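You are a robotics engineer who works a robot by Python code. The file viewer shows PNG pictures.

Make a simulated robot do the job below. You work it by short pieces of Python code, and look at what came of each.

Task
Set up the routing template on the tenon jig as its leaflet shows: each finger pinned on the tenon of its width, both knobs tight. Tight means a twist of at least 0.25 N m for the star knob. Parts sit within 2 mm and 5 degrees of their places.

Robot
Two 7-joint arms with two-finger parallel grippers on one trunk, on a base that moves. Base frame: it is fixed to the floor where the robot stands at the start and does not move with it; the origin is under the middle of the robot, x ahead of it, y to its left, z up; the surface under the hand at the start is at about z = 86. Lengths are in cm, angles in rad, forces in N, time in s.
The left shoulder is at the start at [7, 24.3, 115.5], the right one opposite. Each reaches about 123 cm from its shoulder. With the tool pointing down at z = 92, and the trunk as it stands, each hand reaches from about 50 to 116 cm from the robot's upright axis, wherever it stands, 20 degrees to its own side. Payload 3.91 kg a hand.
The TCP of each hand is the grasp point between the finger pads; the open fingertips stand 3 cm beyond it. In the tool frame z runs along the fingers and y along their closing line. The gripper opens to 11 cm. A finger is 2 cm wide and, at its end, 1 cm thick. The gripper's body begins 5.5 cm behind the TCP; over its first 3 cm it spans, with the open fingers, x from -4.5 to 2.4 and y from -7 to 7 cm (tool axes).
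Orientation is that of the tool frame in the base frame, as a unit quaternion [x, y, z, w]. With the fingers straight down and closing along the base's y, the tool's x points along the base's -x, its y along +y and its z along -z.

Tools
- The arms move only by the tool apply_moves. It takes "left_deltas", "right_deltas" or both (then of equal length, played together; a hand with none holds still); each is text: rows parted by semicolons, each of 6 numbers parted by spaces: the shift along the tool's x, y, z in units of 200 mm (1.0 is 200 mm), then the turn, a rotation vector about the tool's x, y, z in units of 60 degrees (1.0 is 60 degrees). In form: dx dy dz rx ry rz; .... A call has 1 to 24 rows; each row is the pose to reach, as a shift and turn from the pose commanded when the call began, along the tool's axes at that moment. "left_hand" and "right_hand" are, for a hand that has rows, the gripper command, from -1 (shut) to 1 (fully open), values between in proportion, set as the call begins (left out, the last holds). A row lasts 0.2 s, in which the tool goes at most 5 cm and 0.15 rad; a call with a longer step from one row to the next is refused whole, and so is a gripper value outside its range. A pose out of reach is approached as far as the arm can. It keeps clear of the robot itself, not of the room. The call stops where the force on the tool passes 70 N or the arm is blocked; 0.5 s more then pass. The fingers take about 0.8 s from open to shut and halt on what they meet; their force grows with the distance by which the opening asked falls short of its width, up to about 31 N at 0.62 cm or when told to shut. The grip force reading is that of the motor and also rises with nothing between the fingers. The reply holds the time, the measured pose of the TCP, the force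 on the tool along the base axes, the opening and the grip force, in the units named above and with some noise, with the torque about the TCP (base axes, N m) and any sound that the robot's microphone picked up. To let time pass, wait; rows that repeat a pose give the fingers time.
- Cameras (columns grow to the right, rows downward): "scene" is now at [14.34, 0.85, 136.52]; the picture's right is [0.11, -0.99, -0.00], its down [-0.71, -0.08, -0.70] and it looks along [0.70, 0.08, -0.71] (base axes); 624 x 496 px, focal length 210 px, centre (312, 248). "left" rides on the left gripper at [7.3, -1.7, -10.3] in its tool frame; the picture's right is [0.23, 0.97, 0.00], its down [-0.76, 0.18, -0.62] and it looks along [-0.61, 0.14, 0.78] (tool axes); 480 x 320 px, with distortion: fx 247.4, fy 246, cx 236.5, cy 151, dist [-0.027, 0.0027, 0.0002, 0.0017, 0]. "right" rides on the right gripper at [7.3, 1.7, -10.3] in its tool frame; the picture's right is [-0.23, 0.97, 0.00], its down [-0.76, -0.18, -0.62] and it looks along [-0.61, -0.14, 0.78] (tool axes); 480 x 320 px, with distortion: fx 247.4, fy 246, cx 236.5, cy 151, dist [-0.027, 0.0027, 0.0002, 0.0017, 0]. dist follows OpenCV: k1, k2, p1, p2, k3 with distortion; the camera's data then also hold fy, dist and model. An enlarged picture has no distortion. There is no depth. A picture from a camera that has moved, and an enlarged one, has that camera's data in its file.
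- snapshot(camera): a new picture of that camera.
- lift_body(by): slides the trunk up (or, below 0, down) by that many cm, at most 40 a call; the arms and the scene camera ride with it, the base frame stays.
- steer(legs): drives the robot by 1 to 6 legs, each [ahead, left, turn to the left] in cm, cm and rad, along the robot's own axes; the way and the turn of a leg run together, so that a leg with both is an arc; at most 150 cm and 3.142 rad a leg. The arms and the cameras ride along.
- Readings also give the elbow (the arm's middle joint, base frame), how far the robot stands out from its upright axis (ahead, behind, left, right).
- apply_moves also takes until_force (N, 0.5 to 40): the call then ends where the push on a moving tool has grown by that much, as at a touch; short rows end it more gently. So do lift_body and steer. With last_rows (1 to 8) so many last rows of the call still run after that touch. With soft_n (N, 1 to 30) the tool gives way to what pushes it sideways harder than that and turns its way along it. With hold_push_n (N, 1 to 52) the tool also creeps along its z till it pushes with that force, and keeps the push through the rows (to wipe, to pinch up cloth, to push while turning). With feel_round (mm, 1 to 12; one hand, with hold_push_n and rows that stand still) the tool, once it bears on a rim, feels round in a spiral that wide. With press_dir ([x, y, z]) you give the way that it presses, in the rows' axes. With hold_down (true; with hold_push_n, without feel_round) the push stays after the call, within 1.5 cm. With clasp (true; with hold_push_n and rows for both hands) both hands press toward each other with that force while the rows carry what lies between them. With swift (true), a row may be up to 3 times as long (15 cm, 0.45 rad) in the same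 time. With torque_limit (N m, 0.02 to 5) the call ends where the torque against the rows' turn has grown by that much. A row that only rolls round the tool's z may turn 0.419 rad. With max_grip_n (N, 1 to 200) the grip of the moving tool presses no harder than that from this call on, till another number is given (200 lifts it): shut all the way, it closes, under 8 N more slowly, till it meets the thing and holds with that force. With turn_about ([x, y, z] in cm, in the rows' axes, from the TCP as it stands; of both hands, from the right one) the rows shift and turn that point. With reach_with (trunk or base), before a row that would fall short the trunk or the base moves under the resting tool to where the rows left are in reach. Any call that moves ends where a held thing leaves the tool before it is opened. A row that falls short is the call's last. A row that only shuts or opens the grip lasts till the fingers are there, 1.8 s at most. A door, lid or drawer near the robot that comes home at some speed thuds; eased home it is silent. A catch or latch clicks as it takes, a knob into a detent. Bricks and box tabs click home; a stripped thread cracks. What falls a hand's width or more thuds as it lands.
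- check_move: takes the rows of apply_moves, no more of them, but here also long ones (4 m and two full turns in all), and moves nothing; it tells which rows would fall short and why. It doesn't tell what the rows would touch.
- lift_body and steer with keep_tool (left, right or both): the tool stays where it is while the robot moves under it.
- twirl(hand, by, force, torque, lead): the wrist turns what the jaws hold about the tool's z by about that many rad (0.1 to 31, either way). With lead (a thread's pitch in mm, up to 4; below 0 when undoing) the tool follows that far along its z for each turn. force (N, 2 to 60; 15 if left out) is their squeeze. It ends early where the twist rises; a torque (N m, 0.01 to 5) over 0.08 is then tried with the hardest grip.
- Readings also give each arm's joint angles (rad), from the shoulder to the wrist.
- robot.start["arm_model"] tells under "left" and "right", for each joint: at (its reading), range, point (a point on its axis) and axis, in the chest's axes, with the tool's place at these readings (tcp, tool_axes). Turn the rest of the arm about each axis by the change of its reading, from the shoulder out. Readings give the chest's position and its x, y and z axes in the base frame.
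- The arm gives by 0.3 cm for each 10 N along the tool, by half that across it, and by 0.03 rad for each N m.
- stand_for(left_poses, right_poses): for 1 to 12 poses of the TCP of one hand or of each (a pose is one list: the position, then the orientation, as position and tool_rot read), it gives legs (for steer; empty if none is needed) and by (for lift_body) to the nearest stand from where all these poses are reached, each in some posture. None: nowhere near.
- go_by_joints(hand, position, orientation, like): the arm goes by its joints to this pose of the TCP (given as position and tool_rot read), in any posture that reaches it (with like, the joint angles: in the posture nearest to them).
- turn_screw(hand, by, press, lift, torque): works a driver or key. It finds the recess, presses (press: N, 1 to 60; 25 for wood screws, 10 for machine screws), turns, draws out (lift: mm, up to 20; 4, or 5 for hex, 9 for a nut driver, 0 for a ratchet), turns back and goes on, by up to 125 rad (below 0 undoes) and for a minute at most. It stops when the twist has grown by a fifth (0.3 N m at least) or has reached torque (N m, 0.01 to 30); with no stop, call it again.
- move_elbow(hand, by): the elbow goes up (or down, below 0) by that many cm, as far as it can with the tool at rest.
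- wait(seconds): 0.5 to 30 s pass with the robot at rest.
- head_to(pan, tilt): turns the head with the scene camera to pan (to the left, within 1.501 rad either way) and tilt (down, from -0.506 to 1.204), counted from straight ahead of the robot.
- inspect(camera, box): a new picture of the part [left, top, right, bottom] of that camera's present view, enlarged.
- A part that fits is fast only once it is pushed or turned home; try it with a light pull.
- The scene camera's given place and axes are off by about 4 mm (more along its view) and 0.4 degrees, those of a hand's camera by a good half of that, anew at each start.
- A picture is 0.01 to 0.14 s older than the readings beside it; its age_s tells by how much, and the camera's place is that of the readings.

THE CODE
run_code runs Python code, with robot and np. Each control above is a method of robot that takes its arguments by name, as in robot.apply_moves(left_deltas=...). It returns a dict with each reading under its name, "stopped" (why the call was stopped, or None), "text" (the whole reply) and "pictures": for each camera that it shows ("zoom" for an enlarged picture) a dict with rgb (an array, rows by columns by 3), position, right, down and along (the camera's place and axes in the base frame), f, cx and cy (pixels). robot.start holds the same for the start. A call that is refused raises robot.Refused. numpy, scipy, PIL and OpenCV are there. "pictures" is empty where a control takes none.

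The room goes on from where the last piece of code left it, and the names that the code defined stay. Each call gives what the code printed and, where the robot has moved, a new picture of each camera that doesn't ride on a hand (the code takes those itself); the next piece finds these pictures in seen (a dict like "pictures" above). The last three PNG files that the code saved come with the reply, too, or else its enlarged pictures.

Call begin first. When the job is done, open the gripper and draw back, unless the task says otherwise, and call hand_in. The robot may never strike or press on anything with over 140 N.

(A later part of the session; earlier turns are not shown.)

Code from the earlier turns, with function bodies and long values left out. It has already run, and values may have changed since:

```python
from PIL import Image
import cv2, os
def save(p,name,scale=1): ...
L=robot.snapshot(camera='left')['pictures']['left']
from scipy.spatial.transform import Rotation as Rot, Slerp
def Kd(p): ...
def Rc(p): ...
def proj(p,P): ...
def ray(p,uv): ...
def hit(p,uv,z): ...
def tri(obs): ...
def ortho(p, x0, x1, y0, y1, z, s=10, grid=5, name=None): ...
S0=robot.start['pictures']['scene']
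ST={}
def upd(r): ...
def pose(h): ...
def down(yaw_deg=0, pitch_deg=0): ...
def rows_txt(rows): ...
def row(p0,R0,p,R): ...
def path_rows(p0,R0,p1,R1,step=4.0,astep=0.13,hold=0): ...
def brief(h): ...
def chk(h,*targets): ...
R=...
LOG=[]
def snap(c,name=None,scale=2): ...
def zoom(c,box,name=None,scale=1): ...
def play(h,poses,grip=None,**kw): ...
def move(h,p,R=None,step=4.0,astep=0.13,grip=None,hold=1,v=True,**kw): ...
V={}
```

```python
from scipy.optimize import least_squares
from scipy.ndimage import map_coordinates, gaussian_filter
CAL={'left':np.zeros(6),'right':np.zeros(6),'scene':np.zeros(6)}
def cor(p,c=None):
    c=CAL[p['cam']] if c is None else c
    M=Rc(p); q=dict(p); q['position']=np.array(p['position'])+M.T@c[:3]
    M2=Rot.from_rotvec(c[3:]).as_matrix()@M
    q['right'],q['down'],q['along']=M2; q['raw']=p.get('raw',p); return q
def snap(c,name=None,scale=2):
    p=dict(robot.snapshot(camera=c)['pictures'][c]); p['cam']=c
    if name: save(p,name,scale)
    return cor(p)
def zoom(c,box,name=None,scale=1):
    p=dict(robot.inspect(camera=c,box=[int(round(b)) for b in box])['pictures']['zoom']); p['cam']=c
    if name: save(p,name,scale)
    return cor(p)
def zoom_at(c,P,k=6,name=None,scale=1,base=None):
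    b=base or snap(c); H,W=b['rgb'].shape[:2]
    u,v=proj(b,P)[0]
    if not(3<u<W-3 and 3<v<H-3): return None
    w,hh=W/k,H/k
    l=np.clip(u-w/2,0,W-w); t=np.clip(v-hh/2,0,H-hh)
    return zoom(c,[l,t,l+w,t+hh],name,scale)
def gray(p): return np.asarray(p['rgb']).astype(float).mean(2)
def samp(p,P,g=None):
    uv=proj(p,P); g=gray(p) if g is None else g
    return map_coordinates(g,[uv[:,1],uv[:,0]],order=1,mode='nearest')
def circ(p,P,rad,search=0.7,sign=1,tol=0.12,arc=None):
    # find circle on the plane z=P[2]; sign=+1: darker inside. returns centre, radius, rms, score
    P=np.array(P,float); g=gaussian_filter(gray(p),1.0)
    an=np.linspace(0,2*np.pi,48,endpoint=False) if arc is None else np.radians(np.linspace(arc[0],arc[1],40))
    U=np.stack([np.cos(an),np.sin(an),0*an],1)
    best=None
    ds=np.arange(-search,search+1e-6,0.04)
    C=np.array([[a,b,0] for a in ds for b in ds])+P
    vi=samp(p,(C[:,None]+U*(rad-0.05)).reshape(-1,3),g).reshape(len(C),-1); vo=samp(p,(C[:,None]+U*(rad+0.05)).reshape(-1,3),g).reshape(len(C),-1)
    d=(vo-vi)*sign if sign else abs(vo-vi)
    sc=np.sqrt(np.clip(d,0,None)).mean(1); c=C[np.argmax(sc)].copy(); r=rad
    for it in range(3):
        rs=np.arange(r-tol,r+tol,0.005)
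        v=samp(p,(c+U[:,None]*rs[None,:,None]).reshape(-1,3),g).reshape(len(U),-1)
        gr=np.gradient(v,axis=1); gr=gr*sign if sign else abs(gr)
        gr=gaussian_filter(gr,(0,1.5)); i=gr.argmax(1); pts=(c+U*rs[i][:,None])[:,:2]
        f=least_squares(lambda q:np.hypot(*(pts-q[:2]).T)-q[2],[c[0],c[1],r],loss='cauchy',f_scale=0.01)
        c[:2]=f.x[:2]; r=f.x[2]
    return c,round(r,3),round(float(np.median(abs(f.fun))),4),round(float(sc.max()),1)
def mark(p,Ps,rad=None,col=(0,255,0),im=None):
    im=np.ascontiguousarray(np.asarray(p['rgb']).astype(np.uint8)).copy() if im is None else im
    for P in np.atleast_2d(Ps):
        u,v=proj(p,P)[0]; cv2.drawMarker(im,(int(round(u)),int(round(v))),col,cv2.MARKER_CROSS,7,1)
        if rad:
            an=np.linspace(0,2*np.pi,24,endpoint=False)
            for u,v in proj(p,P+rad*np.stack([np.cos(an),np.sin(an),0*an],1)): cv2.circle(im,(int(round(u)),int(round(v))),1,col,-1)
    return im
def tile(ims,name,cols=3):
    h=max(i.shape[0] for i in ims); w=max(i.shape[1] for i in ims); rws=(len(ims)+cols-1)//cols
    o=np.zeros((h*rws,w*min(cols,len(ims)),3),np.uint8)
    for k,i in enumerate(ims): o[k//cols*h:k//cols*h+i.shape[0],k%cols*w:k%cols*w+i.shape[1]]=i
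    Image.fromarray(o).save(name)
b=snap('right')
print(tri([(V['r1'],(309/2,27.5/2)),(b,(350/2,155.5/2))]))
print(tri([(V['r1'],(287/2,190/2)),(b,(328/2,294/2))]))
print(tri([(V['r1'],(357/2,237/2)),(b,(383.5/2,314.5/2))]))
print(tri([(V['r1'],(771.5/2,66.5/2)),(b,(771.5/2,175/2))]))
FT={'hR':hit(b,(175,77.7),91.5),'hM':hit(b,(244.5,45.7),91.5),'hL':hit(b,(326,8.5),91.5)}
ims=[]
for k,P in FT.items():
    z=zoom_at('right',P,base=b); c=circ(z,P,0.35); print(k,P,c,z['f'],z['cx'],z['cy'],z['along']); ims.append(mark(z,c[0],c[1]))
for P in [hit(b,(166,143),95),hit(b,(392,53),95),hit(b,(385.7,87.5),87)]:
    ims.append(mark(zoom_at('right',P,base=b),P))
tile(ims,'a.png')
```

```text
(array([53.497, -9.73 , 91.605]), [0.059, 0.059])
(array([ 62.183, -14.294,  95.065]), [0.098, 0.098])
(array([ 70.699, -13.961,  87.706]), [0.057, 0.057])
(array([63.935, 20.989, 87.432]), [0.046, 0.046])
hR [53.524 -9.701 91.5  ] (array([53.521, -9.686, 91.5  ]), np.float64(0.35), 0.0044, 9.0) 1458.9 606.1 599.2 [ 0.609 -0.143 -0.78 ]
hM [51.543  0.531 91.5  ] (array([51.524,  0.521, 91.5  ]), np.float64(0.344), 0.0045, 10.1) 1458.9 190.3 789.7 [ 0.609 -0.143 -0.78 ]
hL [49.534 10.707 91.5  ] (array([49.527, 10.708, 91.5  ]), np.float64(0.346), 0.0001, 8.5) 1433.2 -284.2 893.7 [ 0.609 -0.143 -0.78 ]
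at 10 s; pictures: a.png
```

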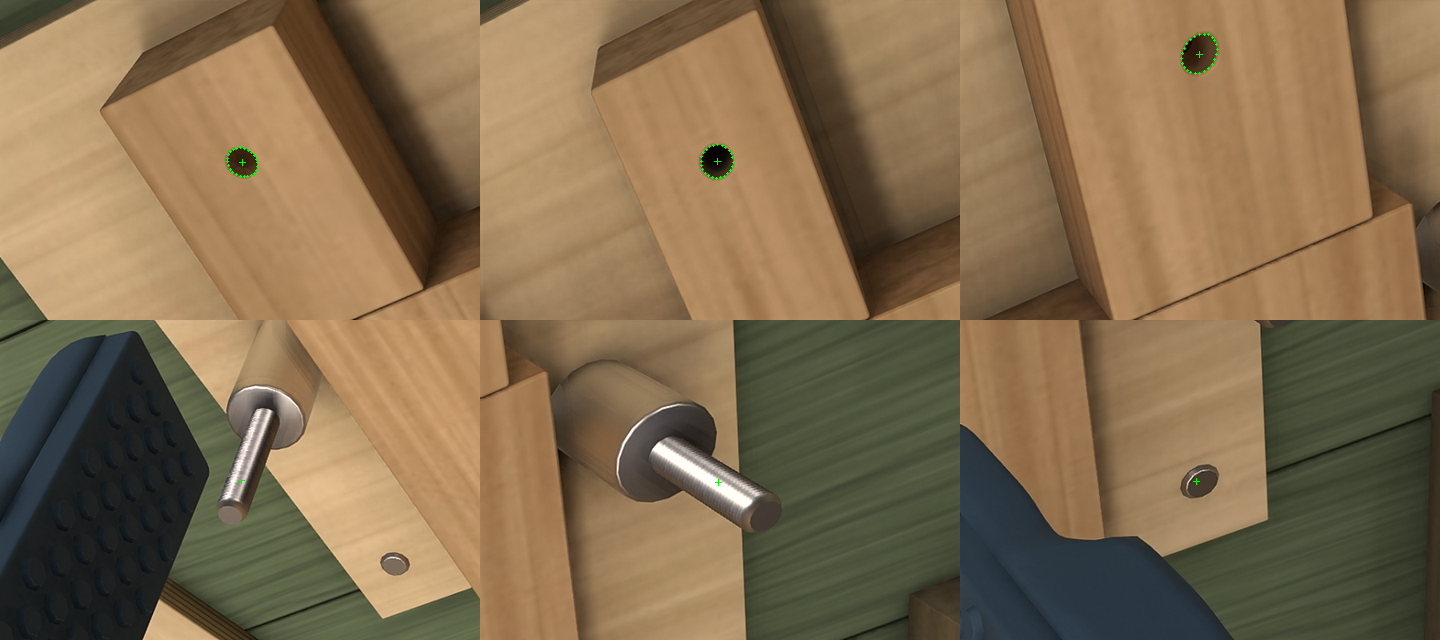

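```python
CAMP={'right':np.array([7.3,1.7,-10.3]),'left':np.array([7.3,-1.7,-10.3])}
def viewpose(h,T,Rt,dist,ang=20):
    d=np.array([-np.sin(np.radians(ang)),0,np.cos(np.radians(ang))]); d[1]=-CAMP[h][1]/dist
    return np.array(T)-Rt.apply(CAMP[h]+d*dist)
OBS=[]
def observe(h,tag):
    b=snap(h); n=0
    for k,P in FT.items():
        z=zoom_at(h,P,base=b)
        if z is None: continue
        c,r,rms,sc=circ(z,P,0.35)
        if sc>6 and abs(r-.35)<.03 and rms<.012:
            OBS.append((h,tag,k,{a:v for a,v in z['raw'].items() if a!='rgb'},proj(z,c)[0])); print('   ',k,c,r,rms,sc)
FT={'hR':np.array([53.52,-9.69,91.5]),'hM':np.array([51.52,.52,91.5]),'hL':np.array([49.53,10.71,91.5])}
observe('right',0)
plan=[(11,0,28),(50,0,32),(11,-18,30),(-40,0,30),(-80,0,34),(-80,15,32),(-130,0,30),(-169,0,28),(-169,-15,30),(-100,-15,32),(-30,12,32)]
for i,(y,pt,d) in enumerate(plan):
    Rt=down(y,pt); p=viewpose('right',FT['hM'],Rt,d)
    t=chk('right',(p,Rt))
    if 'every row' not in t or p[2]<104: print(i,p,t); continue
    move('right',p,Rt,hold=3); print(ST['right_elbow'],ST['right_joint angles']); observe('right',i+1)
```

```text
hR [53.521 -9.686 91.5  ] 0.35 0.0045 9.0
    hM [51.524  0.521 91.5  ] 0.344 0.0035 9.6
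    hL [49.527 10.708 91.5  ] 0.346 0.0004 8.3
right p=[ 49.33  -0.11 107.48] rpy=[ 0.14  0.22 11.14] F=[-0.1, -0.4, 0.1] T=[-0.03, -0.01, 0.01] w=11.01 g=0.0 stop=None
  >> ["right joints allow a turn about the tool's z of: [5.411, -1.396]"]
[54.21, -50.06, 123.75] [1.735, 0.565, -1.468, 2.306, -1.344, 1.616, -1.581]
    hR [53.509 -9.588 91.5  ] 0.348 0.0003 9.2
    hM [51.524  0.602 91.5  ] 0.344 0.0025 9.8
    hL [49.535 10.765 91.5  ] 0.344 0.0001 8.0
right p=[ 49.16  -2.21 111.28] rpy=[-0.19 -0.42 49.95] F=[0.3, 0.6, -0.3] T=[0.03, -0.01, 0.03] w=11.01 g=0.1 stop=None
  >> ["right joints allow a turn about the tool's z of: [6.109, -0.698]"]
[52.92, -51.74, 123.37] [1.721, 0.6, -1.363, 2.313, -1.297, 1.698, -2.272]
    hR [53.505 -9.505 91.5  ] 0.348 0.0002 9.7
    hM [51.509  0.703 91.5  ] 0.344 0.0046 9.7
    hL [49.513 10.892 91.5  ] 0.346 0.0048 7.9
right p=[ 43.77  -0.72 107.81] rpy=[ -0.52 -17.4   10.99] F=[1.0, 0.1, 0.6] T=[0.03, 0.03, 0.01] w=11.01 g=0.1 stop=None
  >> ["right joints allow a turn about the tool's z of: [4.363, -1.571]"]
[54.07, -49.13, 125.54] [1.78, 0.545, -1.449, 2.522, -1.581, 1.632, -1.353]
    hR [53.73  -9.747 91.5  ] 0.347 0.0044 9.3
    hM [51.717  0.498 91.5  ] 0.346 0.0046 9.3
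    hL [49.717 10.714 91.5  ] 0.345 0.0048 7.8
right p=[ 49.06   2.37 109.18] rpy=[  0.44  -0.21 -39.62] F=[0.2, -0.6, -0.1] T=[0.0, 0.0, -0.01] w=11.01 g=0.1 stop=None
  >> ["right joints allow a turn about the tool's z of: [4.712, -2.269]"]
[54.89, -47.59, 125.36] [1.761, 0.511, -1.456, 2.283, -1.325, 1.616, -0.661]
    hR [53.46  -9.947 91.5  ] 0.349 0.0042 8.9
    hM [51.468  0.28  91.5  ] 0.346 0.0001 10.4
right p=[ 50.59   4.7  113.38] rpy=[  0.     0.   -80.34] F=[1.0, -0.4, -0.4] T=[0.02, -0.01, 0.0] w=11.01 g=0.1 stop=None
  >> ["right joints allow a turn about the tool's z of: [4.014, -2.967]"]
[54.51, -45.46, 130.3] [1.868, 0.471, -1.475, 2.196, -1.23, 1.597, 0.002]
    hR [ 53.277 -10.04   91.5  ] 0.349 0.0045 9.6
    hM [51.292  0.165 91.5  ] 0.347 0.0015 10.4
right p=[ 51.79  -1.05 111.53] rpy=[  0.08  15.24 -80.25] F=[-0.3, 0.3, 0.1] T=[-0.04, 0.01, -0.02] w=11.01 g=0.1 stop=None
  >> ["right joints allow a turn about the tool's z of: [4.014, -2.967]"]
[50.6, -56.05, 123.16] [1.74, 0.691, -1.408, 2.281, -1.271, 1.422, -0.127]
    hR [53.179 -9.817 91.5  ] 0.347 0.0043 9.3
    hM [51.207  0.315 91.5  ] 0.339 0.0005 10.6
right p=[ 53.53   2.87 109.28] rpy=[  -0.2    -0.41 -129.43] F=[0.4, 1.0, -0.2] T=[0.0, 0.02, -0.01] w=11.01 g=0.0 stop=None
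  >> ["right joints allow a turn about the tool's z of: [2.967, -3.84]"]
[53.65, -47.54, 130.09] [1.871, 0.513, -1.587, 2.189, -1.285, 1.527, 0.789]
    hR [53.047 -9.674 91.5  ] 0.347 0.0042 9.6
    hM [51.061  0.495 91.5  ] 0.345 0.0038 11.1
    hL [49.07  10.671 91.5  ] 0.348 0.0042 8.9
right p=[ 53.82   0.75 107.61] rpy=[   0.02    0.23 -169.22] F=[-0.3, 0.2, -0.8] T=[0.01, -0.02, 0.0] w=11.01 g=0.1 stop=None
  >> ["right joints allow a turn about the tool's z of: [2.269, -4.363]"]
[52.09, -49.52, 131.38] [1.922, 0.552, -1.672, 2.215, -1.293, 1.461, 1.445]
    hR [52.96  -9.641 91.5  ] 0.346 0.0007 8.9
    hM [50.981  0.514 91.5  ] 0.344 0.0003 10.6
    hL [48.989 10.684 91.5  ] 0.347 0.0052 8.3
right p=[ 58.78   1.87 108.02] rpy=[  -0.15  -14.88 -169.1 ] F=[0.1, -1.2, -0.7] T=[0.01, 0.0, -0.02] w=11.01 g=0.0 stop=None
  >> ["right joints allow a turn about the tool's z of: [2.443, -4.363]"]
[54.43, -47.09, 128.92] [1.859, 0.501, -1.663, 1.998, -1.08, 1.576, 1.281]
    hR [52.856 -9.646 91.5  ] 0.348 0.0045 9.0
    hM [50.86   0.559 91.5  ] 0.346 0.0025 9.8
    hL [48.837 10.775 91.5  ] 0.351 0.0057 8.7
right p=[ 52.99   9.27 109.48] rpy=[   0.11  -15.25 -100.  ] F=[-0.2, -0.3, 0.2] T=[0.0, -0.01, 0.0] w=11.01 g=0.1 stop=None
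  >> ["right joints allow a turn about the tool's z of: [3.491, -3.316]"]
[57.51, -35.77, 131.82] [1.883, 0.286, -1.607, 2.04, -1.199, 1.735, 0.344]
    hR [ 53.095 -10.025  91.5  ] 0.347 0.0054 9.0
    hM [51.124  0.189 91.5  ] 0.348 0.0048 9.8
right p=[ 52.12   0.34 111.53] rpy=[  0.07  12.15 -30.08] F=[-0.5, -0.4, -1.0] T=[-0.01, 0.0, 0.0] w=11.01 g=0.1 stop=None
  >> ["right joints allow a turn about the tool's z of: [4.887, -2.094]"]
[54.16, -51.02, 119.95] [1.644, 0.581, -1.319, 2.185, -1.182, 1.651, -0.962]
    hR [53.355 -9.796 91.5  ] 0.35 0.0048 9.2
    hM [51.373  0.394 91.5  ] 0.341 0.0005 10.0
at 32 s; pictures: scene, 104_zoom.png, 108_zoom.png, 109_zoom.png
```

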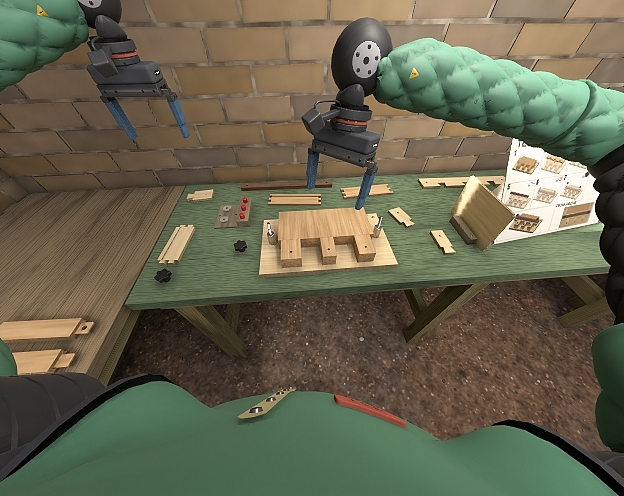

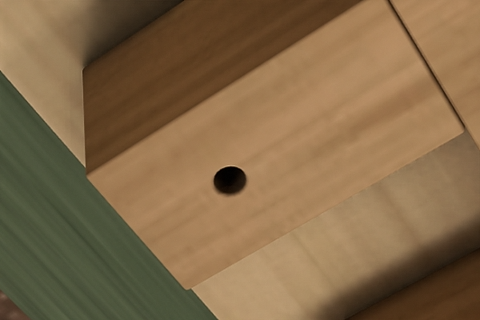

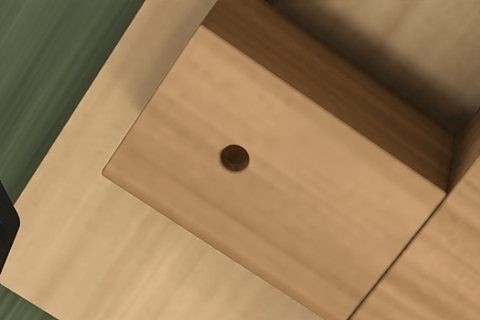

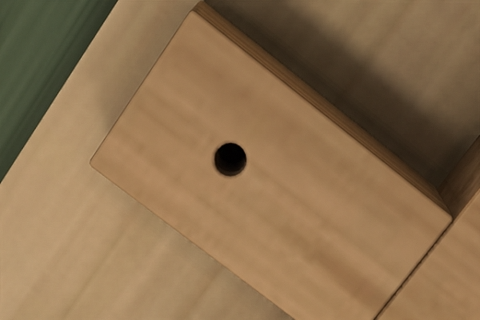

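```python
def calib(hands,verbose=True):
    ks=list(FT); obs=[o for o in OBS if o[0] in hands]
    def res(x,pr=True):
        out=[]
        for h,tag,k,p,uv in obs:
            i=hands.index(h); q=cor(p,x[6*i:6*i+6]); P=x[6*len(hands)+3*ks.index(k):][:3]
            d=np.linalg.norm(P-q['position']); out+=list((proj(q,P)[0]-uv)/q['f']*d/0.03)
        if pr:
            for i in range(len(hands)): out+=list(x[6*i:6*i+3]/0.3)+list(x[6*i+3:6*i+6]/0.006)
        return np.array(out)
    x0=np.r_[np.zeros(6*len(hands)),np.concatenate([FT[k] for k in ks])]
    f=least_squares(res,x0,loss='soft_l1'); sd=np.sqrt(np.diag(np.linalg.inv(f.jac.T@f.jac)))
    r=res(f.x,False)*0.03
    print('rms cm',r.std(),abs(r).max())
    for i,h in enumerate(hands): print(h,f.x[6*i:6*i+3],np.degrees(f.x[6*i+3:6*i+6]),'sd',sd[6*i:6*i+3],np.degrees(sd[6*i+3:6*i+6]))
    for j,k in enumerate(ks): print(k,f.x[6*len(hands)+3*j:][:3],sd[6*len(hands)+3*j:][:3])
    if verbose:
        for o,e in zip(obs,r.reshape(-1,2)): print(o[:3],e)
    return f.x
x=calib(['right'])
```

```text
rms cm 0.04705511253793741 0.12630083766344202
right [-0.048 -0.056 -0.112] [-0.1   -0.164  0.085] sd [0.106 0.087 0.2  ] [0.151 0.234 0.248]
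hR [53.262 -9.529 91.843] [0.056 0.068 0.055]
hM [51.273  0.546 91.838] [0.012 0.014 0.052]
hL [49.27  10.648 91.84 ] [0.06  0.073 0.055]
('right', 0, 'hR') [-0.027 -0.011]
('right', 0, 'hM') [-0.049  0.007]
('right', 0, 'hL') [-0.046  0.007]
('right', 1, 'hR') [-0.088  0.029]
('right', 1, 'hM') [-0.077  0.021]
('right', 1, 'hL') [-0.024  0.009]
('right', 2, 'hR') [0.033 0.002]
('right', 2, 'hM') [ 0.002 -0.002]
('right', 2, 'hL') [0.014 0.011]
('right', 3, 'hR') [ 0.049 -0.028]
('right', 3, 'hM') [ 0.046 -0.013]
('right', 3, 'hL') [ 0.1   -0.021]
('right', 4, 'hR') [-0.001 -0.055]
('right', 4, 'hM') [-0.004 -0.052]
('right', 5, 'hR') [-0.062 -0.092]
('right', 5, 'hM') [-0.063 -0.099]
('right', 6, 'hR') [ 0.027 -0.014]
('right', 6, 'hM') [ 0.016 -0.061]
('right', 7, 'hR') [0.071 0.094]
('right', 7, 'hM') [0.075 0.084]
('right', 7, 'hL') [0.056 0.077]
('right', 8, 'hR') [-0.017 -0.026]
('right', 8, 'hM') [-0.059 -0.014]
('right', 8, 'hL') [-0.126  0.002]
('right', 9, 'hR') [0.023 0.011]
('right', 9, 'hM') [0.007 0.002]
('right', 9, 'hL') [-0.039 -0.01 ]
('right', 10, 'hR') [0.015 0.036]
('right', 10, 'hM') [0.005 0.033]
('right', 11, 'hR') [0.018 0.015]
('right', 11, 'hM') [0.008 0.022]
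at 32 s; pictures: none, as the robot has not moved
```

```python
CAL['right']=x[:6].copy()
for i in range(8):
    upd(robot.wait(seconds=0.5)); z=zoom_at('right',FT['hM']); c=circ(z,[51.27,.55,91.84],.35)
    print(ST['right_position'],ST['right_tool_rot'],z['raw']['position'],np.array2string(z['raw']['along'],precision=4),c[0],ST['robot x, y, heading'],ST['chest position'])
```

```text
[52.12, 0.38, 111.53] [0.258, 0.96, 0.028, -0.102] [ 48.66   4.26 123.3 ] [ 0.3006 -0.3382 -0.8918] [51.255  0.548 91.84 ] [0.01, -0.12, -0.002] [0.97, 0.26, 115.54]
[52.13, 0.38, 111.53] [0.258, 0.96, 0.028, -0.102] [ 48.67   4.26 123.3 ] [ 0.3006 -0.3383 -0.8918] [51.262  0.549 91.84 ] [0.01, -0.12, -0.002] [0.97, 0.26, 115.54]
[52.12, 0.37, 111.53] [0.258, 0.96, 0.028, -0.102] [ 48.66   4.26 123.29] [ 0.3006 -0.3382 -0.8918] [51.252  0.554 91.84 ] [0.01, -0.12, -0.002] [0.97, 0.25, 115.54]
[52.12, 0.37, 111.53] [0.258, 0.96, 0.028, -0.102] [ 48.66   4.26 123.3 ] [ 0.3006 -0.3382 -0.8918] [51.254  0.552 91.84 ] [0.01, -0.12, -0.002] [0.97, 0.25, 115.54]
[52.12, 0.37, 111.53] [0.258, 0.96, 0.028, -0.102] [ 48.66   4.26 123.3 ] [ 0.3006 -0.3382 -0.8918] [51.253  0.552 91.84 ] [0.01, -0.12, -0.002] [0.97, 0.25, 115.54]
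[52.13, 0.37, 111.53] [0.258, 0.96, 0.028, -0.102] [ 48.67   4.26 123.3 ] [ 0.3006 -0.3382 -0.8918] [51.262  0.552 91.84 ] [0.01, -0.12, -0.002] [0.97, 0.25, 115.54]
[52.12, 0.38, 111.53] [0.258, 0.96, 0.028, -0.102] [ 48.66   4.26 123.3 ] [ 0.3006 -0.3382 -0.8918] [51.254  0.552 91.84 ] [0.01, -0.12, -0.002] [0.97, 0.25, 115.54]
[52.12, 0.37, 111.53] [0.258, 0.96, 0.028, -0.102] [ 48.66   4.26 123.3 ] [ 0.3006 -0.3382 -0.8918] [51.253  0.552 91.84 ] [0.01, -0.12, -0.002] [0.97, 0.25, 115.54]
at 36 s; pictures: scene, 128_zoom.png, 131_zoom.png, 134_zoom.png
```

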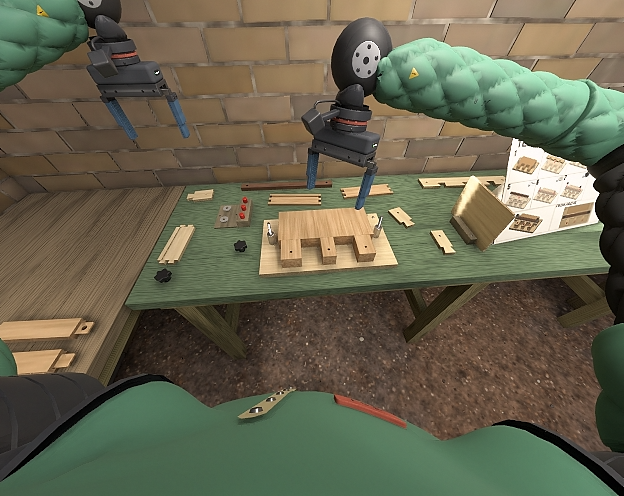

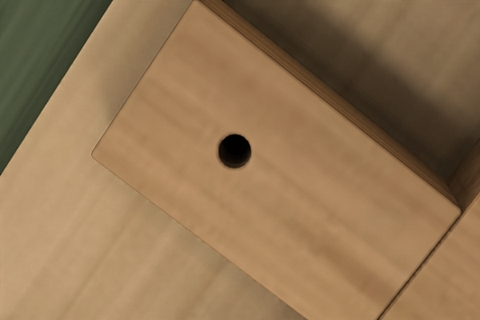

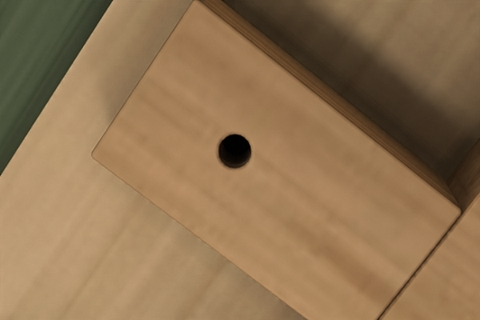

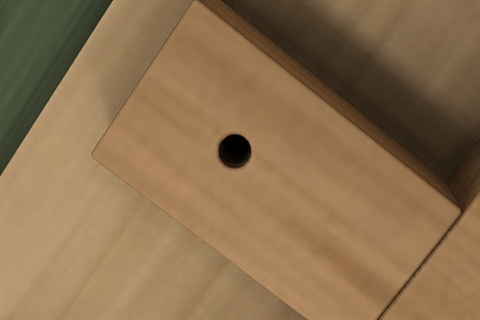

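```python
for j,k in enumerate(FT): FT[k]=x[6+3*j:9+3*j].copy()
OBS_old=OBS; OBS=[]
def settle(t=0.6): upd(robot.wait(seconds=t))
def observe(h,tag,v=False):
    b=snap(h); out=[]
    for k,P in FT.items():
        z=zoom_at(h,P,base=b)
        if z is None: continue
        c,r,rms,sc=circ(z,P,0.345,search=0.6)
        if sc>6 and abs(r-.345)<.03 and rms<.012:
            OBS.append((h,tag,k,{a:v for a,v in z['raw'].items() if a!='rgb'},proj(z,c)[0])); out.append((k,np.round(c-P,2)[:2]))
    print(tag,out)
def move(h,p,R=None,step=4.0,astep=0.13,grip=None,hold=1,v=True,**kw):
    while True:
        p0,R0=pose(h)
        if R is None: R=R0
        ps=path_rows(p0,R0,p,R,step,astep,hold)
        r=play(h,ps[:24],grip,**kw)
        if len(ps)-hold<=24 or r['stopped']: break
        if np.linalg.norm(pose(h)[0]-ps[23][0])>1.0: print('fell short'); break
    if v: print(brief(h))
    ex=extra(r)
    if ex: print('  >>',ex)
    return r
def extra(r): return [l for l in r['text'].split('\n') if not any(l.startswith(k) for k in('clock','left_','right_','trunk travel','robot x','stands out','chest ','head pan','left joints allow','right joints allow'))]
observe('right',0)
plan=[(11,0,38,22),(11,0,25,28),(55,0,30,14),(11,-18,34,20),(-40,0,26,14),(-79,0,40,22),(-79,0,25,25),(-79,18,32,20),(-125,0,30,14),(-169,0,25,25),(-169,0,40,20),(-169,-18,30,20),(-100,-18,32,20),(-30,0,32,20)]
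for i,(y,pt,d,an) in enumerate(plan):
    Rt=down(y,pt); p=viewpose('right',FT['hM'],Rt,d,an)
    t=chk('right',(p,Rt))
    if 'every row' not in t or p[2]<103: print(i,p,t); continue
    move('right',p,Rt,v=False); settle(1.0); observe('right',i+1)
x=calib(['right'])
```

```text
0 [('hR', array([-0.03,  0.  ])), ('hM', array([-0.03,  0.01]))]
1 [('hR', array([-0.05,  0.01])), ('hM', array([-0.05,  0.04])), ('hL', array([-0.05,  0.02]))]
2 [('hM', array([ 0.04, -0.02]))]
3 [('hM', array([0.  , 0.03])), ('hL', array([0.03, 0.  ]))]
3 [ 40.665  -1.516 111.091] right hand would fall short: row 1 (row 1: joint 4 at its end (1 is at the shoulder); short by 1.7 cm and 0.122 rad; the last pose is in reach with the trunk moved by -5.0 cm; with reach_with the robot looks for a place from which the rows are in reach)
5 [('hR', array([-0.  , -0.02])), ('hM', array([ 0.01, -0.04]))]
6 [('hR', array([-0.16, -0.04])), ('hM', array([-0.15, -0.04])), ('hL', array([-0.13, -0.08]))]
7 [('hR', array([-0.04,  0.09])), ('hM', array([-0.03,  0.06]))]
8 [('hR', array([0.1 , 0.06])), ('hM', array([0.1 , 0.02]))]
9 [('hR', array([-0.03,  0.01])), ('hM', array([-0.03, -0.01]))]
10 [('hR', array([0.01, 0.1 ])), ('hM', array([0.02, 0.07])), ('hL', array([0.03, 0.01]))]
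11 [('hR', array([-0.17, -0.1 ])), ('hM', array([-0.18, -0.03])), ('hL', array([-0.18,  0.01]))]
12 [('hR', array([-0.01, -0.  ])), ('hM', array([-0.02,  0.04])), ('hL', array([-0.05,  0.07]))]
13 [('hR', array([ 0.06, -0.05])), ('hM', array([ 0.05, -0.05]))]
14 [('hR', array([-0.02, -0.05])), ('hM', array([-0.02, -0.02]))]
rms cm 0.055809409540679145 0.15066833953131653
right [ 0.051  0.158 -0.343] [-0.34  -0.055  0.297] sd [0.044 0.061 0.108] [0.09  0.097 0.172]
hR [53.277 -9.608 91.807] [0.035 0.038 0.056]
hM [51.259  0.562 91.877] [0.013 0.01  0.054]
hL [49.163 10.727 91.858] [0.044 0.035 0.059]
('right', 0, 'hR') [ 0.002 -0.   ]
('right', 0, 'hM') [0.005 0.02 ]
('right', 1, 'hR') [-0.007  0.036]
('right', 1, 'hM') [-0.021  0.084]
('right', 1, 'hL') [0.    0.021]
('right', 2, 'hM') [-0.001 -0.096]
('right', 3, 'hM') [-0.006  0.016]
('right', 3, 'hL') [ 0.081 -0.022]
('right', 5, 'hR') [-0.004 -0.046]
('right', 5, 'hM') [ 0.002 -0.041]
('right', 6, 'hR') [0.151 0.014]
('right', 6, 'hM') [ 0.144 -0.006]
('right', 6, 'hL') [ 0.071 -0.087]
('right', 7, 'hR') [-0.021  0.019]
('right', 7, 'hM') [-0.019  0.014]
('right', 8, 'hR') [-0.145  0.057]
('right', 8, 'hM') [-0.139  0.019]
('right', 9, 'hR') [0.009 0.023]
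('right', 9, 'hM') [-0.007  0.009]
('right', 10, 'hR') [ 0.041 -0.02 ]
('right', 10, 'hM') [ 0.02  -0.003]
('right', 10, 'hL') [0.02  0.039]
('right', 11, 'hR') [-0.065 -0.121]
('right', 11, 'hM') [-0.039 -0.101]
('right', 11, 'hL') [-0.005 -0.058]
('right', 12, 'hR') [-0.036 -0.001]
('right', 12, 'hM') [0.008 0.013]
('right', 12, 'hL') [0.083 0.009]
('right', 13, 'hR') [-0.094  0.011]
('right', 13, 'hM') [-0.092  0.002]
('right', 14, 'hR') [ 0.034 -0.042]
('right', 14, 'hM') [0.025 0.002]
at 74 s; pictures: scene, 217_zoom.png, 222_zoom.png, 223_zoom.png
```

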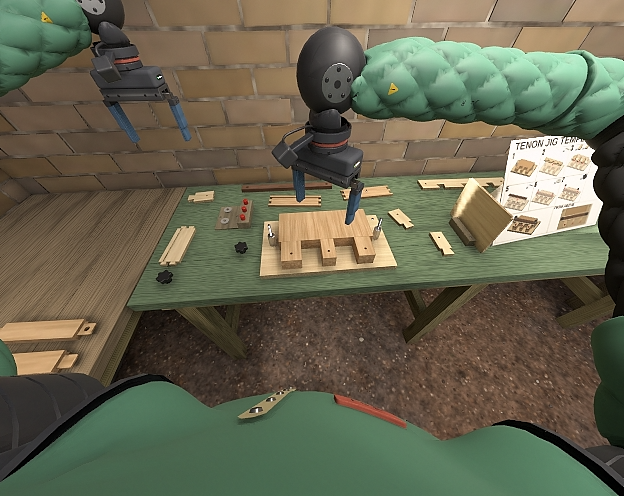

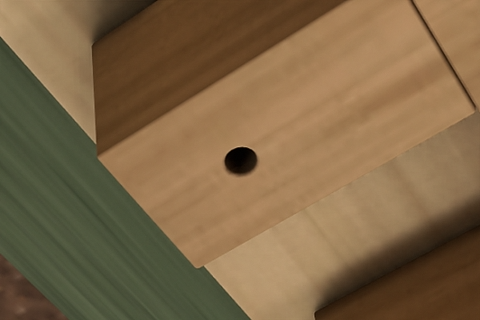

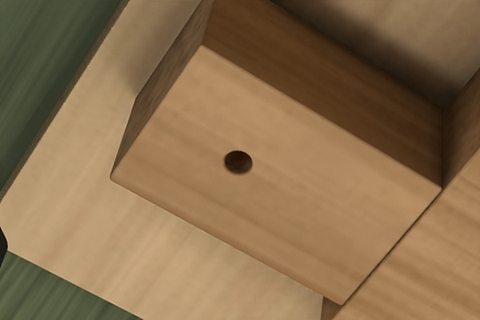

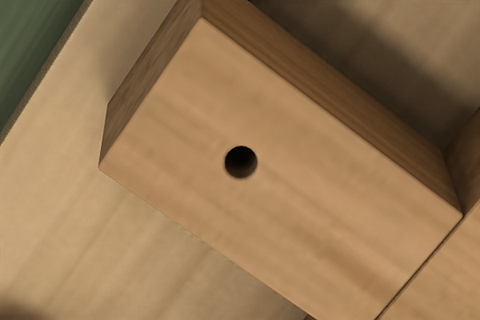

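```python
ALL=[(h,('a',t),k,p,uv) for h,t,k,p,uv in OBS_old]+[(h,('b',t),k,p,uv) for h,t,k,p,uv in OBS]
ks=list(FT)
def res2(x,obs,nf,pr=True):
    out=[]
    for h,tag,k,p,uv in obs:
        q=cor(p,x[:6]); P=x[6+3*ks.index(k):][:3]
        Q=Rc(q)@(P-q['position']); n=Q[:2]/Q[2]
        e=x[15:]*(np.arange(5)<nf)
        n=n*(1+e[0]+e[1]*(n@n)); n[1]*=1+e[2]; n=n+e[3:5]
        m=(np.array(uv)-[p['cx'],p['cy']])/p['f']
        out+=list((n-m)*Q[2]/0.03)
    if pr: out+=list(x[:3]/0.3)+list(x[3:6]/0.006)+list(x[15:]/0.03)
    return np.array(out)
for nf in (0,1,2,3,5):
    x0=np.r_[np.zeros(6),np.concatenate([FT[k] for k in ks]),np.zeros(5)]
    f=least_squares(res2,x0,args=(ALL,nf)); r=res2(f.x,ALL,nf,False)*.03
    print(nf,r.std().round(4),f.x[:3],np.degrees(f.x[3:6]),f.x[6:15],np.round(f.x[15:],4))
for o,e in zip(ALL,r.reshape(-1,2)): print(o[1:3],e,round(o[3]['f'],1))
print(ST['chest position'])
```

```text
0 0.05 [-0.047  0.141 -0.305] [-0.338 -0.226  0.294] [53.3   -9.594 91.818 51.263  0.553 91.857 49.184 10.708 91.847] [0. 0. 0. 0. 0.]
1 0.0497 [-0.031  0.097 -0.129] [-0.217 -0.195  0.289] [53.302 -9.618 91.822 51.263  0.554 91.855 49.183 10.728 91.848] [-0.009  0.     0.     0.     0.   ]
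2 0.0495 [-0.023  0.074 -0.016] [-0.156 -0.178  0.287] [53.305 -9.634 91.819 51.263  0.553 91.866 49.176 10.747 91.835] [-0.012 -0.008  0.     0.     0.   ]
3 0.0494 [-0.028  0.085 -0.058] [-0.181 -0.184  0.27 ] [53.3   -9.62  91.821 51.263  0.554 91.853 49.182 10.733 91.831] [-0.01  -0.004 -0.002  0.     0.   ]
5 0.0489 [-0.025  0.101 -0.076] [ 0.236 -0.391  0.257] [53.303 -9.614 91.81  51.262  0.554 91.85  49.174 10.721 91.822] [-0.01  -0.007 -0.003  0.004  0.008]
(('a', 0), 'hR') [-0.018  0.025] 1458.9
(('a', 0), 'hM') [-0.032  0.051] 1458.9
(('a', 0), 'hL') [-0.047  0.033] 1433.2
(('a', 1), 'hR') [-0.085 -0.003] 1430.9
(('a', 1), 'hM') [-0.068  0.005] 1468.5
(('a', 1), 'hL') [-0.033 -0.029] 1440.2
(('a', 2), 'hR') [ 0.014 -0.012] 1401.8
(('a', 2), 'hM') [0.013 0.017] 1440.2
(('a', 2), 'hL') [0.025 0.003] 1470.9
(('a', 3), 'hR') [ 0.041 -0.056] 1458.2
(('a', 3), 'hM') [ 0.052 -0.01 ] 1440.2
(('a', 3), 'hL') [ 0.086 -0.04 ] 1442.5
(('a', 4), 'hR') [ 0.001 -0.075] 1478.2
(('a', 4), 'hM') [-0.01  -0.056] 1468.5
(('a', 5), 'hR') [-0.07  -0.073] 1482.3
(('a', 5), 'hM') [-0.07  -0.068] 1466.1
(('a', 6), 'hR') [ 0.018 -0.019] 1483.1
(('a', 6), 'hM') [ 0.004 -0.051] 1442.5
(('a', 7), 'hR') [0.044 0.098] 1444.8
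(('a', 7), 'hM') [0.057 0.088] 1468.5
(('a', 7), 'hL') [0.017 0.092] 1397.4
(('a', 8), 'hR') [-0.027 -0.015] 1442.5
(('a', 8), 'hM') [-0.065 -0.01 ] 1440.2
(('a', 8), 'hL') [-0.097  0.023] 1455.0
(('a', 9), 'hR') [0.009 0.023] 1415.0
(('a', 9), 'hM') [-0.003  0.019] 1440.2
(('a', 9), 'hL') [-0.017  0.009] 1430.9
(('a', 10), 'hR') [0.   0.05] 1480.6
(('a', 10), 'hM') [-0.01   0.048] 1468.5
(('a', 11), 'hR') [0.022 0.011] 1449.4
(('a', 11), 'hM') [0.007 0.024] 1440.2
(('b', 0), 'hR') [0.024 0.018] 1449.4
(('b', 0), 'hM') [0.01  0.031] 1440.2
(('b', 1), 'hR') [-0.016  0.066] 1437.8
(('b', 1), 'hM') [-0.035  0.088] 1473.4
(('b', 1), 'hL') [-0.048  0.06 ] 1428.6
(('b', 2), 'hM') [ 0.015 -0.098] 1478.2
(('b', 3), 'hM') [-0.001  0.005] 1430.9
(('b', 3), 'hL') [ 0.048 -0.01 ] 1437.8
(('b', 5), 'hR') [ 0.024 -0.024] 1449.4
(('b', 5), 'hM') [ 0.019 -0.044] 1430.9
(('b', 6), 'hR') [0.144 0.   ] 1454.2
(('b', 6), 'hM') [0.128 0.009] 1470.9
(('b', 6), 'hL') [ 0.069 -0.06 ] 1449.4
(('b', 7), 'hR') [0.012 0.001] 1482.3
(('b', 7), 'hM') [0.008 0.013] 1475.8
(('b', 8), 'hR') [-0.118  0.045] 1482.3
(('b', 8), 'hM') [-0.118  0.033] 1468.5
(('b', 9), 'hR') [0.03  0.027] 1466.1
(('b', 9), 'hM') [0.013 0.005] 1458.9
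(('b', 10), 'hR') [ 0.072 -0.017] 1449.4
(('b', 10), 'hM') [ 0.05  -0.012] 1449.4
(('b', 10), 'hL') [0.025 0.014] 1458.2
(('b', 11), 'hR') [-0.079 -0.082] 1421.8
(('b', 11), 'hM') [-0.04  -0.085] 1440.2
(('b', 11), 'hL') [-0.007 -0.068] 1433.2
(('b', 12), 'hR') [-0.011  0.011] 1447.1
(('b', 12), 'hM') [ 0.026 -0.001] 1470.9
(('b', 12), 'hL') [ 0.074 -0.02 ] 1433.2
(('b', 13), 'hR') [-0.084  0.011] 1451.8
(('b', 13), 'hM') [-0.075 -0.002] 1468.5
(('b', 14), 'hR') [ 0.054 -0.025] 1451.8
(('b', 14), 'hM') [0.027 0.008] 1468.5
[0.91, 0.34, 116.26]
at 74 s; pictures: none, as the robot has not moved
```

```python
x0=np.r_[np.zeros(6),np.concatenate([FT[k] for k in ks]),np.zeros(5)]
f=least_squares(res2,x0,args=(ALL,0)); CAL['right']=f.x[:6].copy()
for j,k in enumerate(ks): FT[k]=f.x[6+3*j:9+3*j].copy(); FT[k][2]=91.84
d=FT['hL']-FT['hR']; JA=np.degrees(np.arctan2(-d[0],d[1])); print(JA)
JR=Rot.from_euler('z',JA,degrees=True); J0=np.r_[FT['hM'][:2],0]
def J(u,w,z): return J0+JR.apply([u,w,z])
def toJ(P): return JR.inv().apply(np.array(P)-J0)
print([toJ(FT[k]) for k in FT])
ims=[];SV={}
for nm,w in(('R',-16.6),('L',16.6)):
    for y in (JA,JA-90):
        T=J(7.5,w,95); Rt=down(y); p=viewpose('right',T,Rt,26,18); p[2]=max(p[2],106)
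        move('right',p,Rt); settle()
        z=zoom_at('right',J(7.5,w,94.5),k=5); SV[nm,y]=z; ims.append(mark(z,[J(7.5,w,96),J(7.5,w,91.84)]))
tile(ims,'a.png',2)
```

```text
11.460696872257143
[array([ -0.019, -10.35 ,  91.84 ]), array([ 0.  ,  0.  , 91.84]), array([-0.019, 10.365, 91.84 ])]
right p=[ 61.15 -14.41 109.62] rpy=[-0.54  0.4  11.48] F=[0.3, 0.6, -0.2] T=[0.01, -0.02, -0.01] w=11.01 g=0.1 stop=None
right p=[ 61.67 -13.47 109.32] rpy=[  0.1    0.23 -78.55] F=[-0.2, -0.4, 1.1] T=[0.02, -0.01, 0.0] w=11.01 g=0.1 stop=None
right p=[ 54.53  18.04 109.39] rpy=[-0.11  0.01 11.59] F=[-1.2, 0.0, 0.0] T=[0.02, 0.0, 0.01] w=11.01 g=0.1 stop=None
right p=[ 55.24  19.26 109.51] rpy=[  0.    0.  -78.8] F=[-0.4, 0.0, -0.4] T=[0.01, 0.02, -0.02] w=11.01 g=0.1 stop=None
at 87 s; pictures: scene, a.png
```

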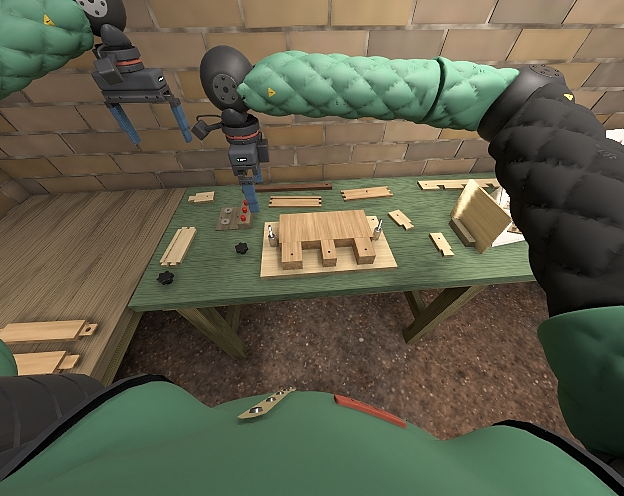

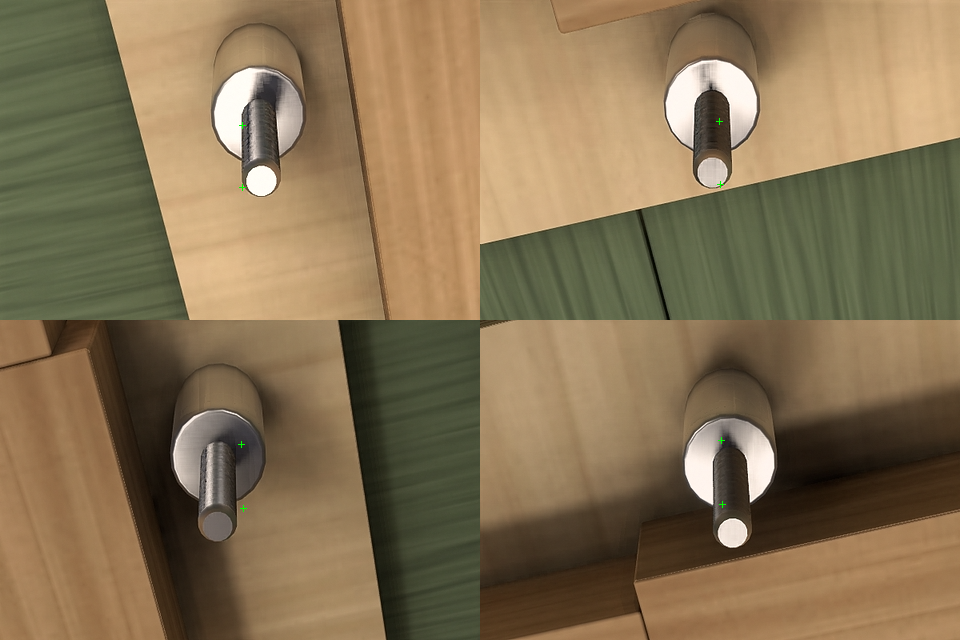

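```python
zs=list(SV.values())
a=tri([(zs[0],(261.5,181)),(zs[1],(712.5-480,172.5))]); b=tri([(zs[2],(218,526.5-320)),(zs[3],(732.5-480,533-320))])
print(a,toJ(a[0]),b,toJ(b[0]),np.linalg.norm(a[0]-b[0]))
for z,P in zip(zs,[a[0],a[0],b[0],b[0]]):
    c=circ(z,P,0.29,search=.15,sign=0,tol=.05); c2=circ(z,[P[0],P[1],91.84],1.1,search=.3,sign=0,tol=.1); print(toJ(c[0]),c[1:],toJ(c2[0]),c2[1:])
STUD={'R':a[0],'L':b[0]}
# leaflet top corners / board from two scene views
print(tri([(S0,(510.5,156)),(V['s1'],(505.5,137.5))]))
move('right',[58,-5,124],down(-30))
move('right',[80,-38,126],down(-10)); settle()
V['sp1']=snap('right','a.png'); print(ST['right_elbow'])
upd(robot.head_to(pan=-0.45,tilt=0.6))
```

```text
(array([ 61.734, -13.864,  96.277]), [0.039, 0.039]) [  7.398 -16.211  96.277] (array([55.525, 17.837, 96.369]), [0.032, 0.032]) [ 7.612 16.092 96.369] 32.30340200071548
[  7.36  -16.188  96.277] (np.float64(0.294), 0.0002, 11.7) [  7.376 -16.197  91.84 ] (np.float64(1.005), 0.0061, 6.2)
[  7.412 -16.232  96.277] (np.float64(0.291), 0.0044, 10.0) [  7.389 -16.26   91.84 ] (np.float64(1.013), 0.011, 6.6)
[ 7.621 16.045 96.369] (np.float64(0.294), 0.0012, 6.4) [ 7.675 16.055 91.84 ] (np.float64(1.05), 0.0074, 6.4)
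[ 7.589 16.127 96.369] (np.float64(0.295), 0.0006, 12.8) [ 7.554 16.045 91.84 ] (np.float64(1.019), 0.0103, 6.3)
(array([ 12.351,   2.317, 137.021]), [0.214, 0.214])
right p=[ 57.52  -4.92 123.84] rpy=[  0.39  -0.13 -30.02] F=[-0.4, 0.5, 0.0] T=[-0.05, 0.03, 0.0] w=11.01 g=0.0 stop=None
right p=[ 80.53 -38.42 125.72] rpy=[-0.02  0.23 -9.98] F=[-0.3, 0.6, 0.4] T=[0.0, 0.01, 0.0] w=11.01 g=0.0 stop=None
[39.61, -65.25, 129.7]
at 94 s; pictures: scene, a.png
```

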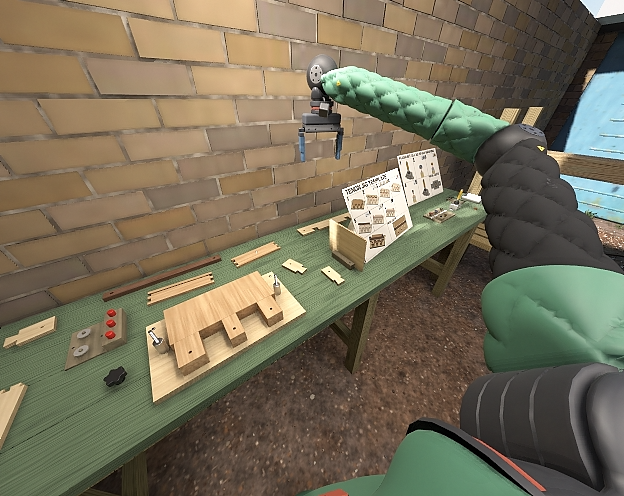

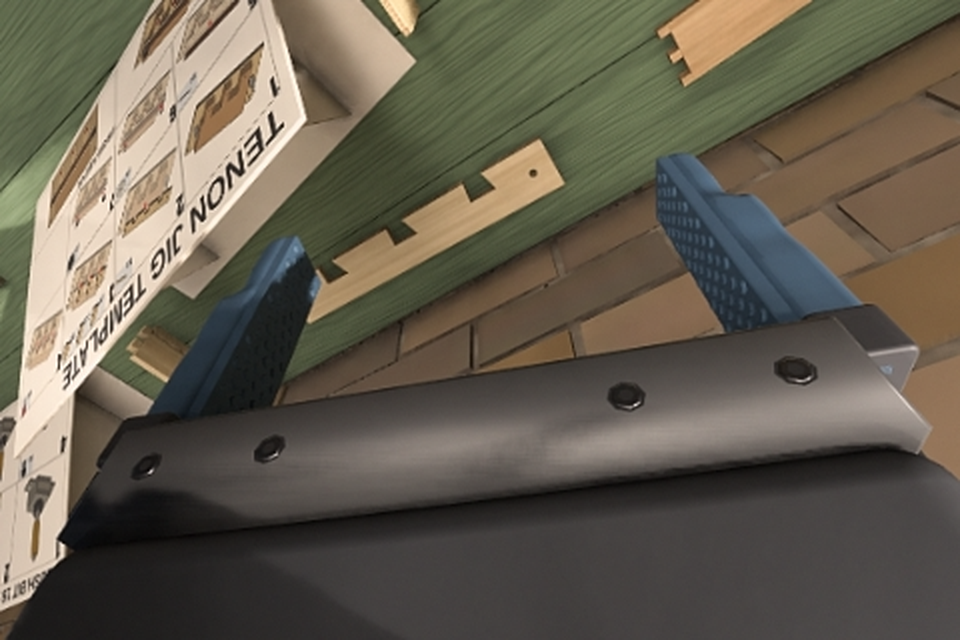

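```python
V['s2']=seen['scene']; p=V['sp1']
print('leaf TL',tri([(V['s2'],(341,187)),(p,(305/2,121/2))]))
print('leaf TR',tri([(V['s2'],(397,168)),(p,(16/2,455/2))]))
print('board top back',tri([(V['s2'],(329.5,219.5)),(V['r1'],(62/2,441/2)),(V['r2'],(78/2,490/2))]))
print('hole',tri([(V['s2'],(303.5,231.5)),(p,(533/2,173.5/2))]))
for uv in [(960,20),(640,172),(290,385)]: print('wall',hit(p,np.array(uv)/2,86),toJ(hit(p,np.array(uv)/2,86)))
ortho(p,75,112,-85,-20,87.2,s=16,name='a.png')
for nm,T,Rt in [('a',[97,-50,90],down(JA-90)),('b',[96,-45,90],down(JA-90))]:
    print(chk('right',([T[0],T[1],120],Rt),(T,Rt)))
```

```text
leaf TL (array([ 76.914, -45.223, 114.4  ]), [0.324, 0.324])
leaf TR (array([ 90.75 , -85.214, 113.029]), [0.901, 0.901])
board top back (array([ 75.037, -40.763, 102.218]), [1.007, 1.395, 1.973])
hole (array([ 94.772, -37.957,  88.377]), [0.179, 0.179])
wall [96.619  2.657 86.   ] [44.869 -6.95  86.   ]
wall [100.186 -27.291  86.   ] [ 42.415 -37.01   86.   ]
wall [113.618 -82.073  86.   ] [ 44.695 -93.369  86.   ]
every row is in reach
every row is in reach
at 94 s; pictures: scene, a.png
```

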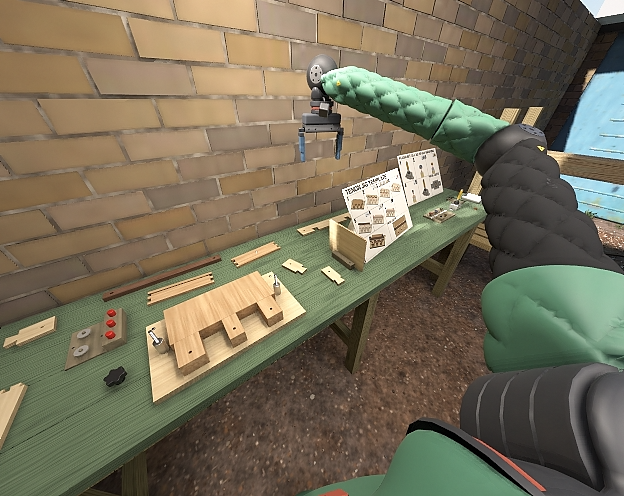

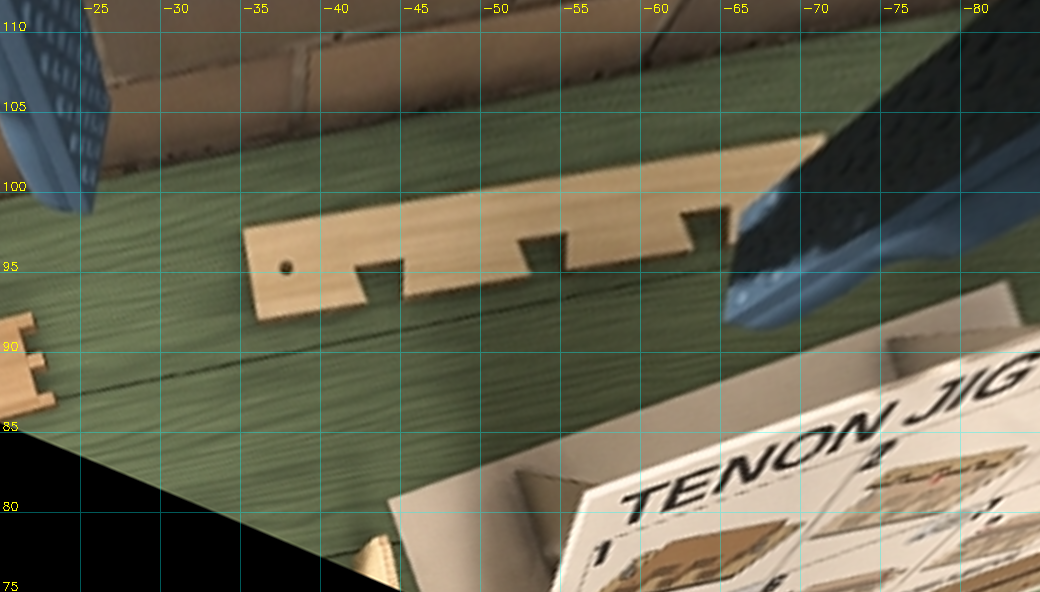

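```python
upd(robot.head_to(pan=0.1,tilt=0.8))
OBS=[]
plan=[(11,0,38,20),(11,0,26,22),(-30,0,30,16),(11,12,32,20),(60,0,26,16),(101,0,38,20),(101,0,26,22),(101,18,32,20),(101,-15,32,20),(145,0,30,14),(191,0,26,22),(191,0,38,20),(191,-18,30,20),(191,12,30,20),(235,0,30,18),(281,0,30,18)]
for i,(y,pt,d,an) in enumerate(plan):
    Rt=down(y,pt); p=viewpose('left',FT['hM'],Rt,d,an)
    t=chk('left',(p,Rt))
    if 'every row' not in t or p[2]<103: print(i,p,t); continue
    move('left',p,Rt,v=False); settle(0.6); observe('left',i+1)
OBS_L=OBS
def resL(x,pr=True):
    out=[]
    for h,tag,k,p,uv in OBS_L:
        q=cor(p,x[:6]); P=x[6+3*ks.index(k):][:3]
        out+=list((proj(q,P)[0]-uv)/q['f']*np.linalg.norm(P-q['position'])/0.04)
    if pr: out+=list(x[:3]/0.25)+list(x[3:6]/0.005)
    return np.array(out)
f=least_squares(resL,np.r_[np.zeros(6),np.concatenate([FT[k] for k in ks])]); print((resL(f.x,False)*.04).std(),f.x[:3],np.degrees(f.x[3:6]),f.x[6:])
CAL['left']=f.x[:6].copy(); FTL={k:f.x[6+3*j:9+3*j].copy() for j,k in enumerate(ks)}; print([toJ(v) for v in FTL.values()]); print(brief('left'))
```

```text
1 [('hR', array([-0.44,  0.24])), ('hM', array([-0.41,  0.11])), ('hL', array([-0.34, -0.03]))]
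2 [('hR', array([-0.45,  0.39])), ('hM', array([-0.4 ,  0.22])), ('hL', array([-0.31,  0.04]))]
3 [('hR', array([-0.23,  0.67])), ('hM', array([-0.16,  0.49])), ('hL', array([-0.07,  0.33]))]
4 [('hR', array([-0.27,  0.4 ])), ('hM', array([-0.22,  0.27])), ('hL', array([-0.15,  0.14]))]
5 [('hM', array([-0.19, -0.07])), ('hL', array([-0.11, -0.22]))]
6 [('hM', array([-0.19, -0.24])), ('hL', array([-0.1 , -0.37]))]
7 [('hM', array([-0.09, -0.25])), ('hL', array([ 0.01, -0.46]))]
8 [('hM', array([-0.16, -0.14])), ('hL', array([-0.08, -0.27]))]
9 [('hM', array([-0.06, -0.38])), ('hL', array([ 0.02, -0.58]))]
10 [('hM', array([ 0.14, -0.29])), ('hL', array([ 0.21, -0.49]))]
11 [('hR', array([0.22, 0.15])), ('hM', array([ 0.27, -0.01])), ('hL', array([ 0.37, -0.2 ]))]
12 [('hR', array([ 0.31, -0.04])), ('hM', array([ 0.34, -0.13])), ('hL', array([ 0.42, -0.25]))]
13 [('hR', array([0.63, 0.25])), ('hM', array([0.69, 0.03]))]
14 [('hR', array([0.25, 0.09])), ('hM', array([ 0.28, -0.04])), ('hL', array([ 0.37, -0.19]))]
15 [('hR', array([0.25, 0.45])), ('hM', array([0.29, 0.29]))]
16 [('hR', array([0.12, 0.41])), ('hM', array([0.16, 0.25]))]
0.0627466505427559 [-0.155 -0.018  0.168] [0.098 0.11  0.209] [53.306 -9.509 91.298 51.27   0.632 91.378 49.216 10.747 91.391]
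[array([  0.004, -10.267,  91.298]), array([ 0.022,  0.075, 91.378]), array([ 0.019, 10.397, 91.391])]
left p=[ 50.75   2.37 110.1 ] rpy=[  0.2   -0.43 -78.81] F=[-0.8, -0.8, -0.6] T=[0.01, -0.02, -0.01] w=11.00 g=0.1 stop=None
at 136 s; pictures: scene, 349_zoom.png, 354_zoom.png, 355_zoom.png
```

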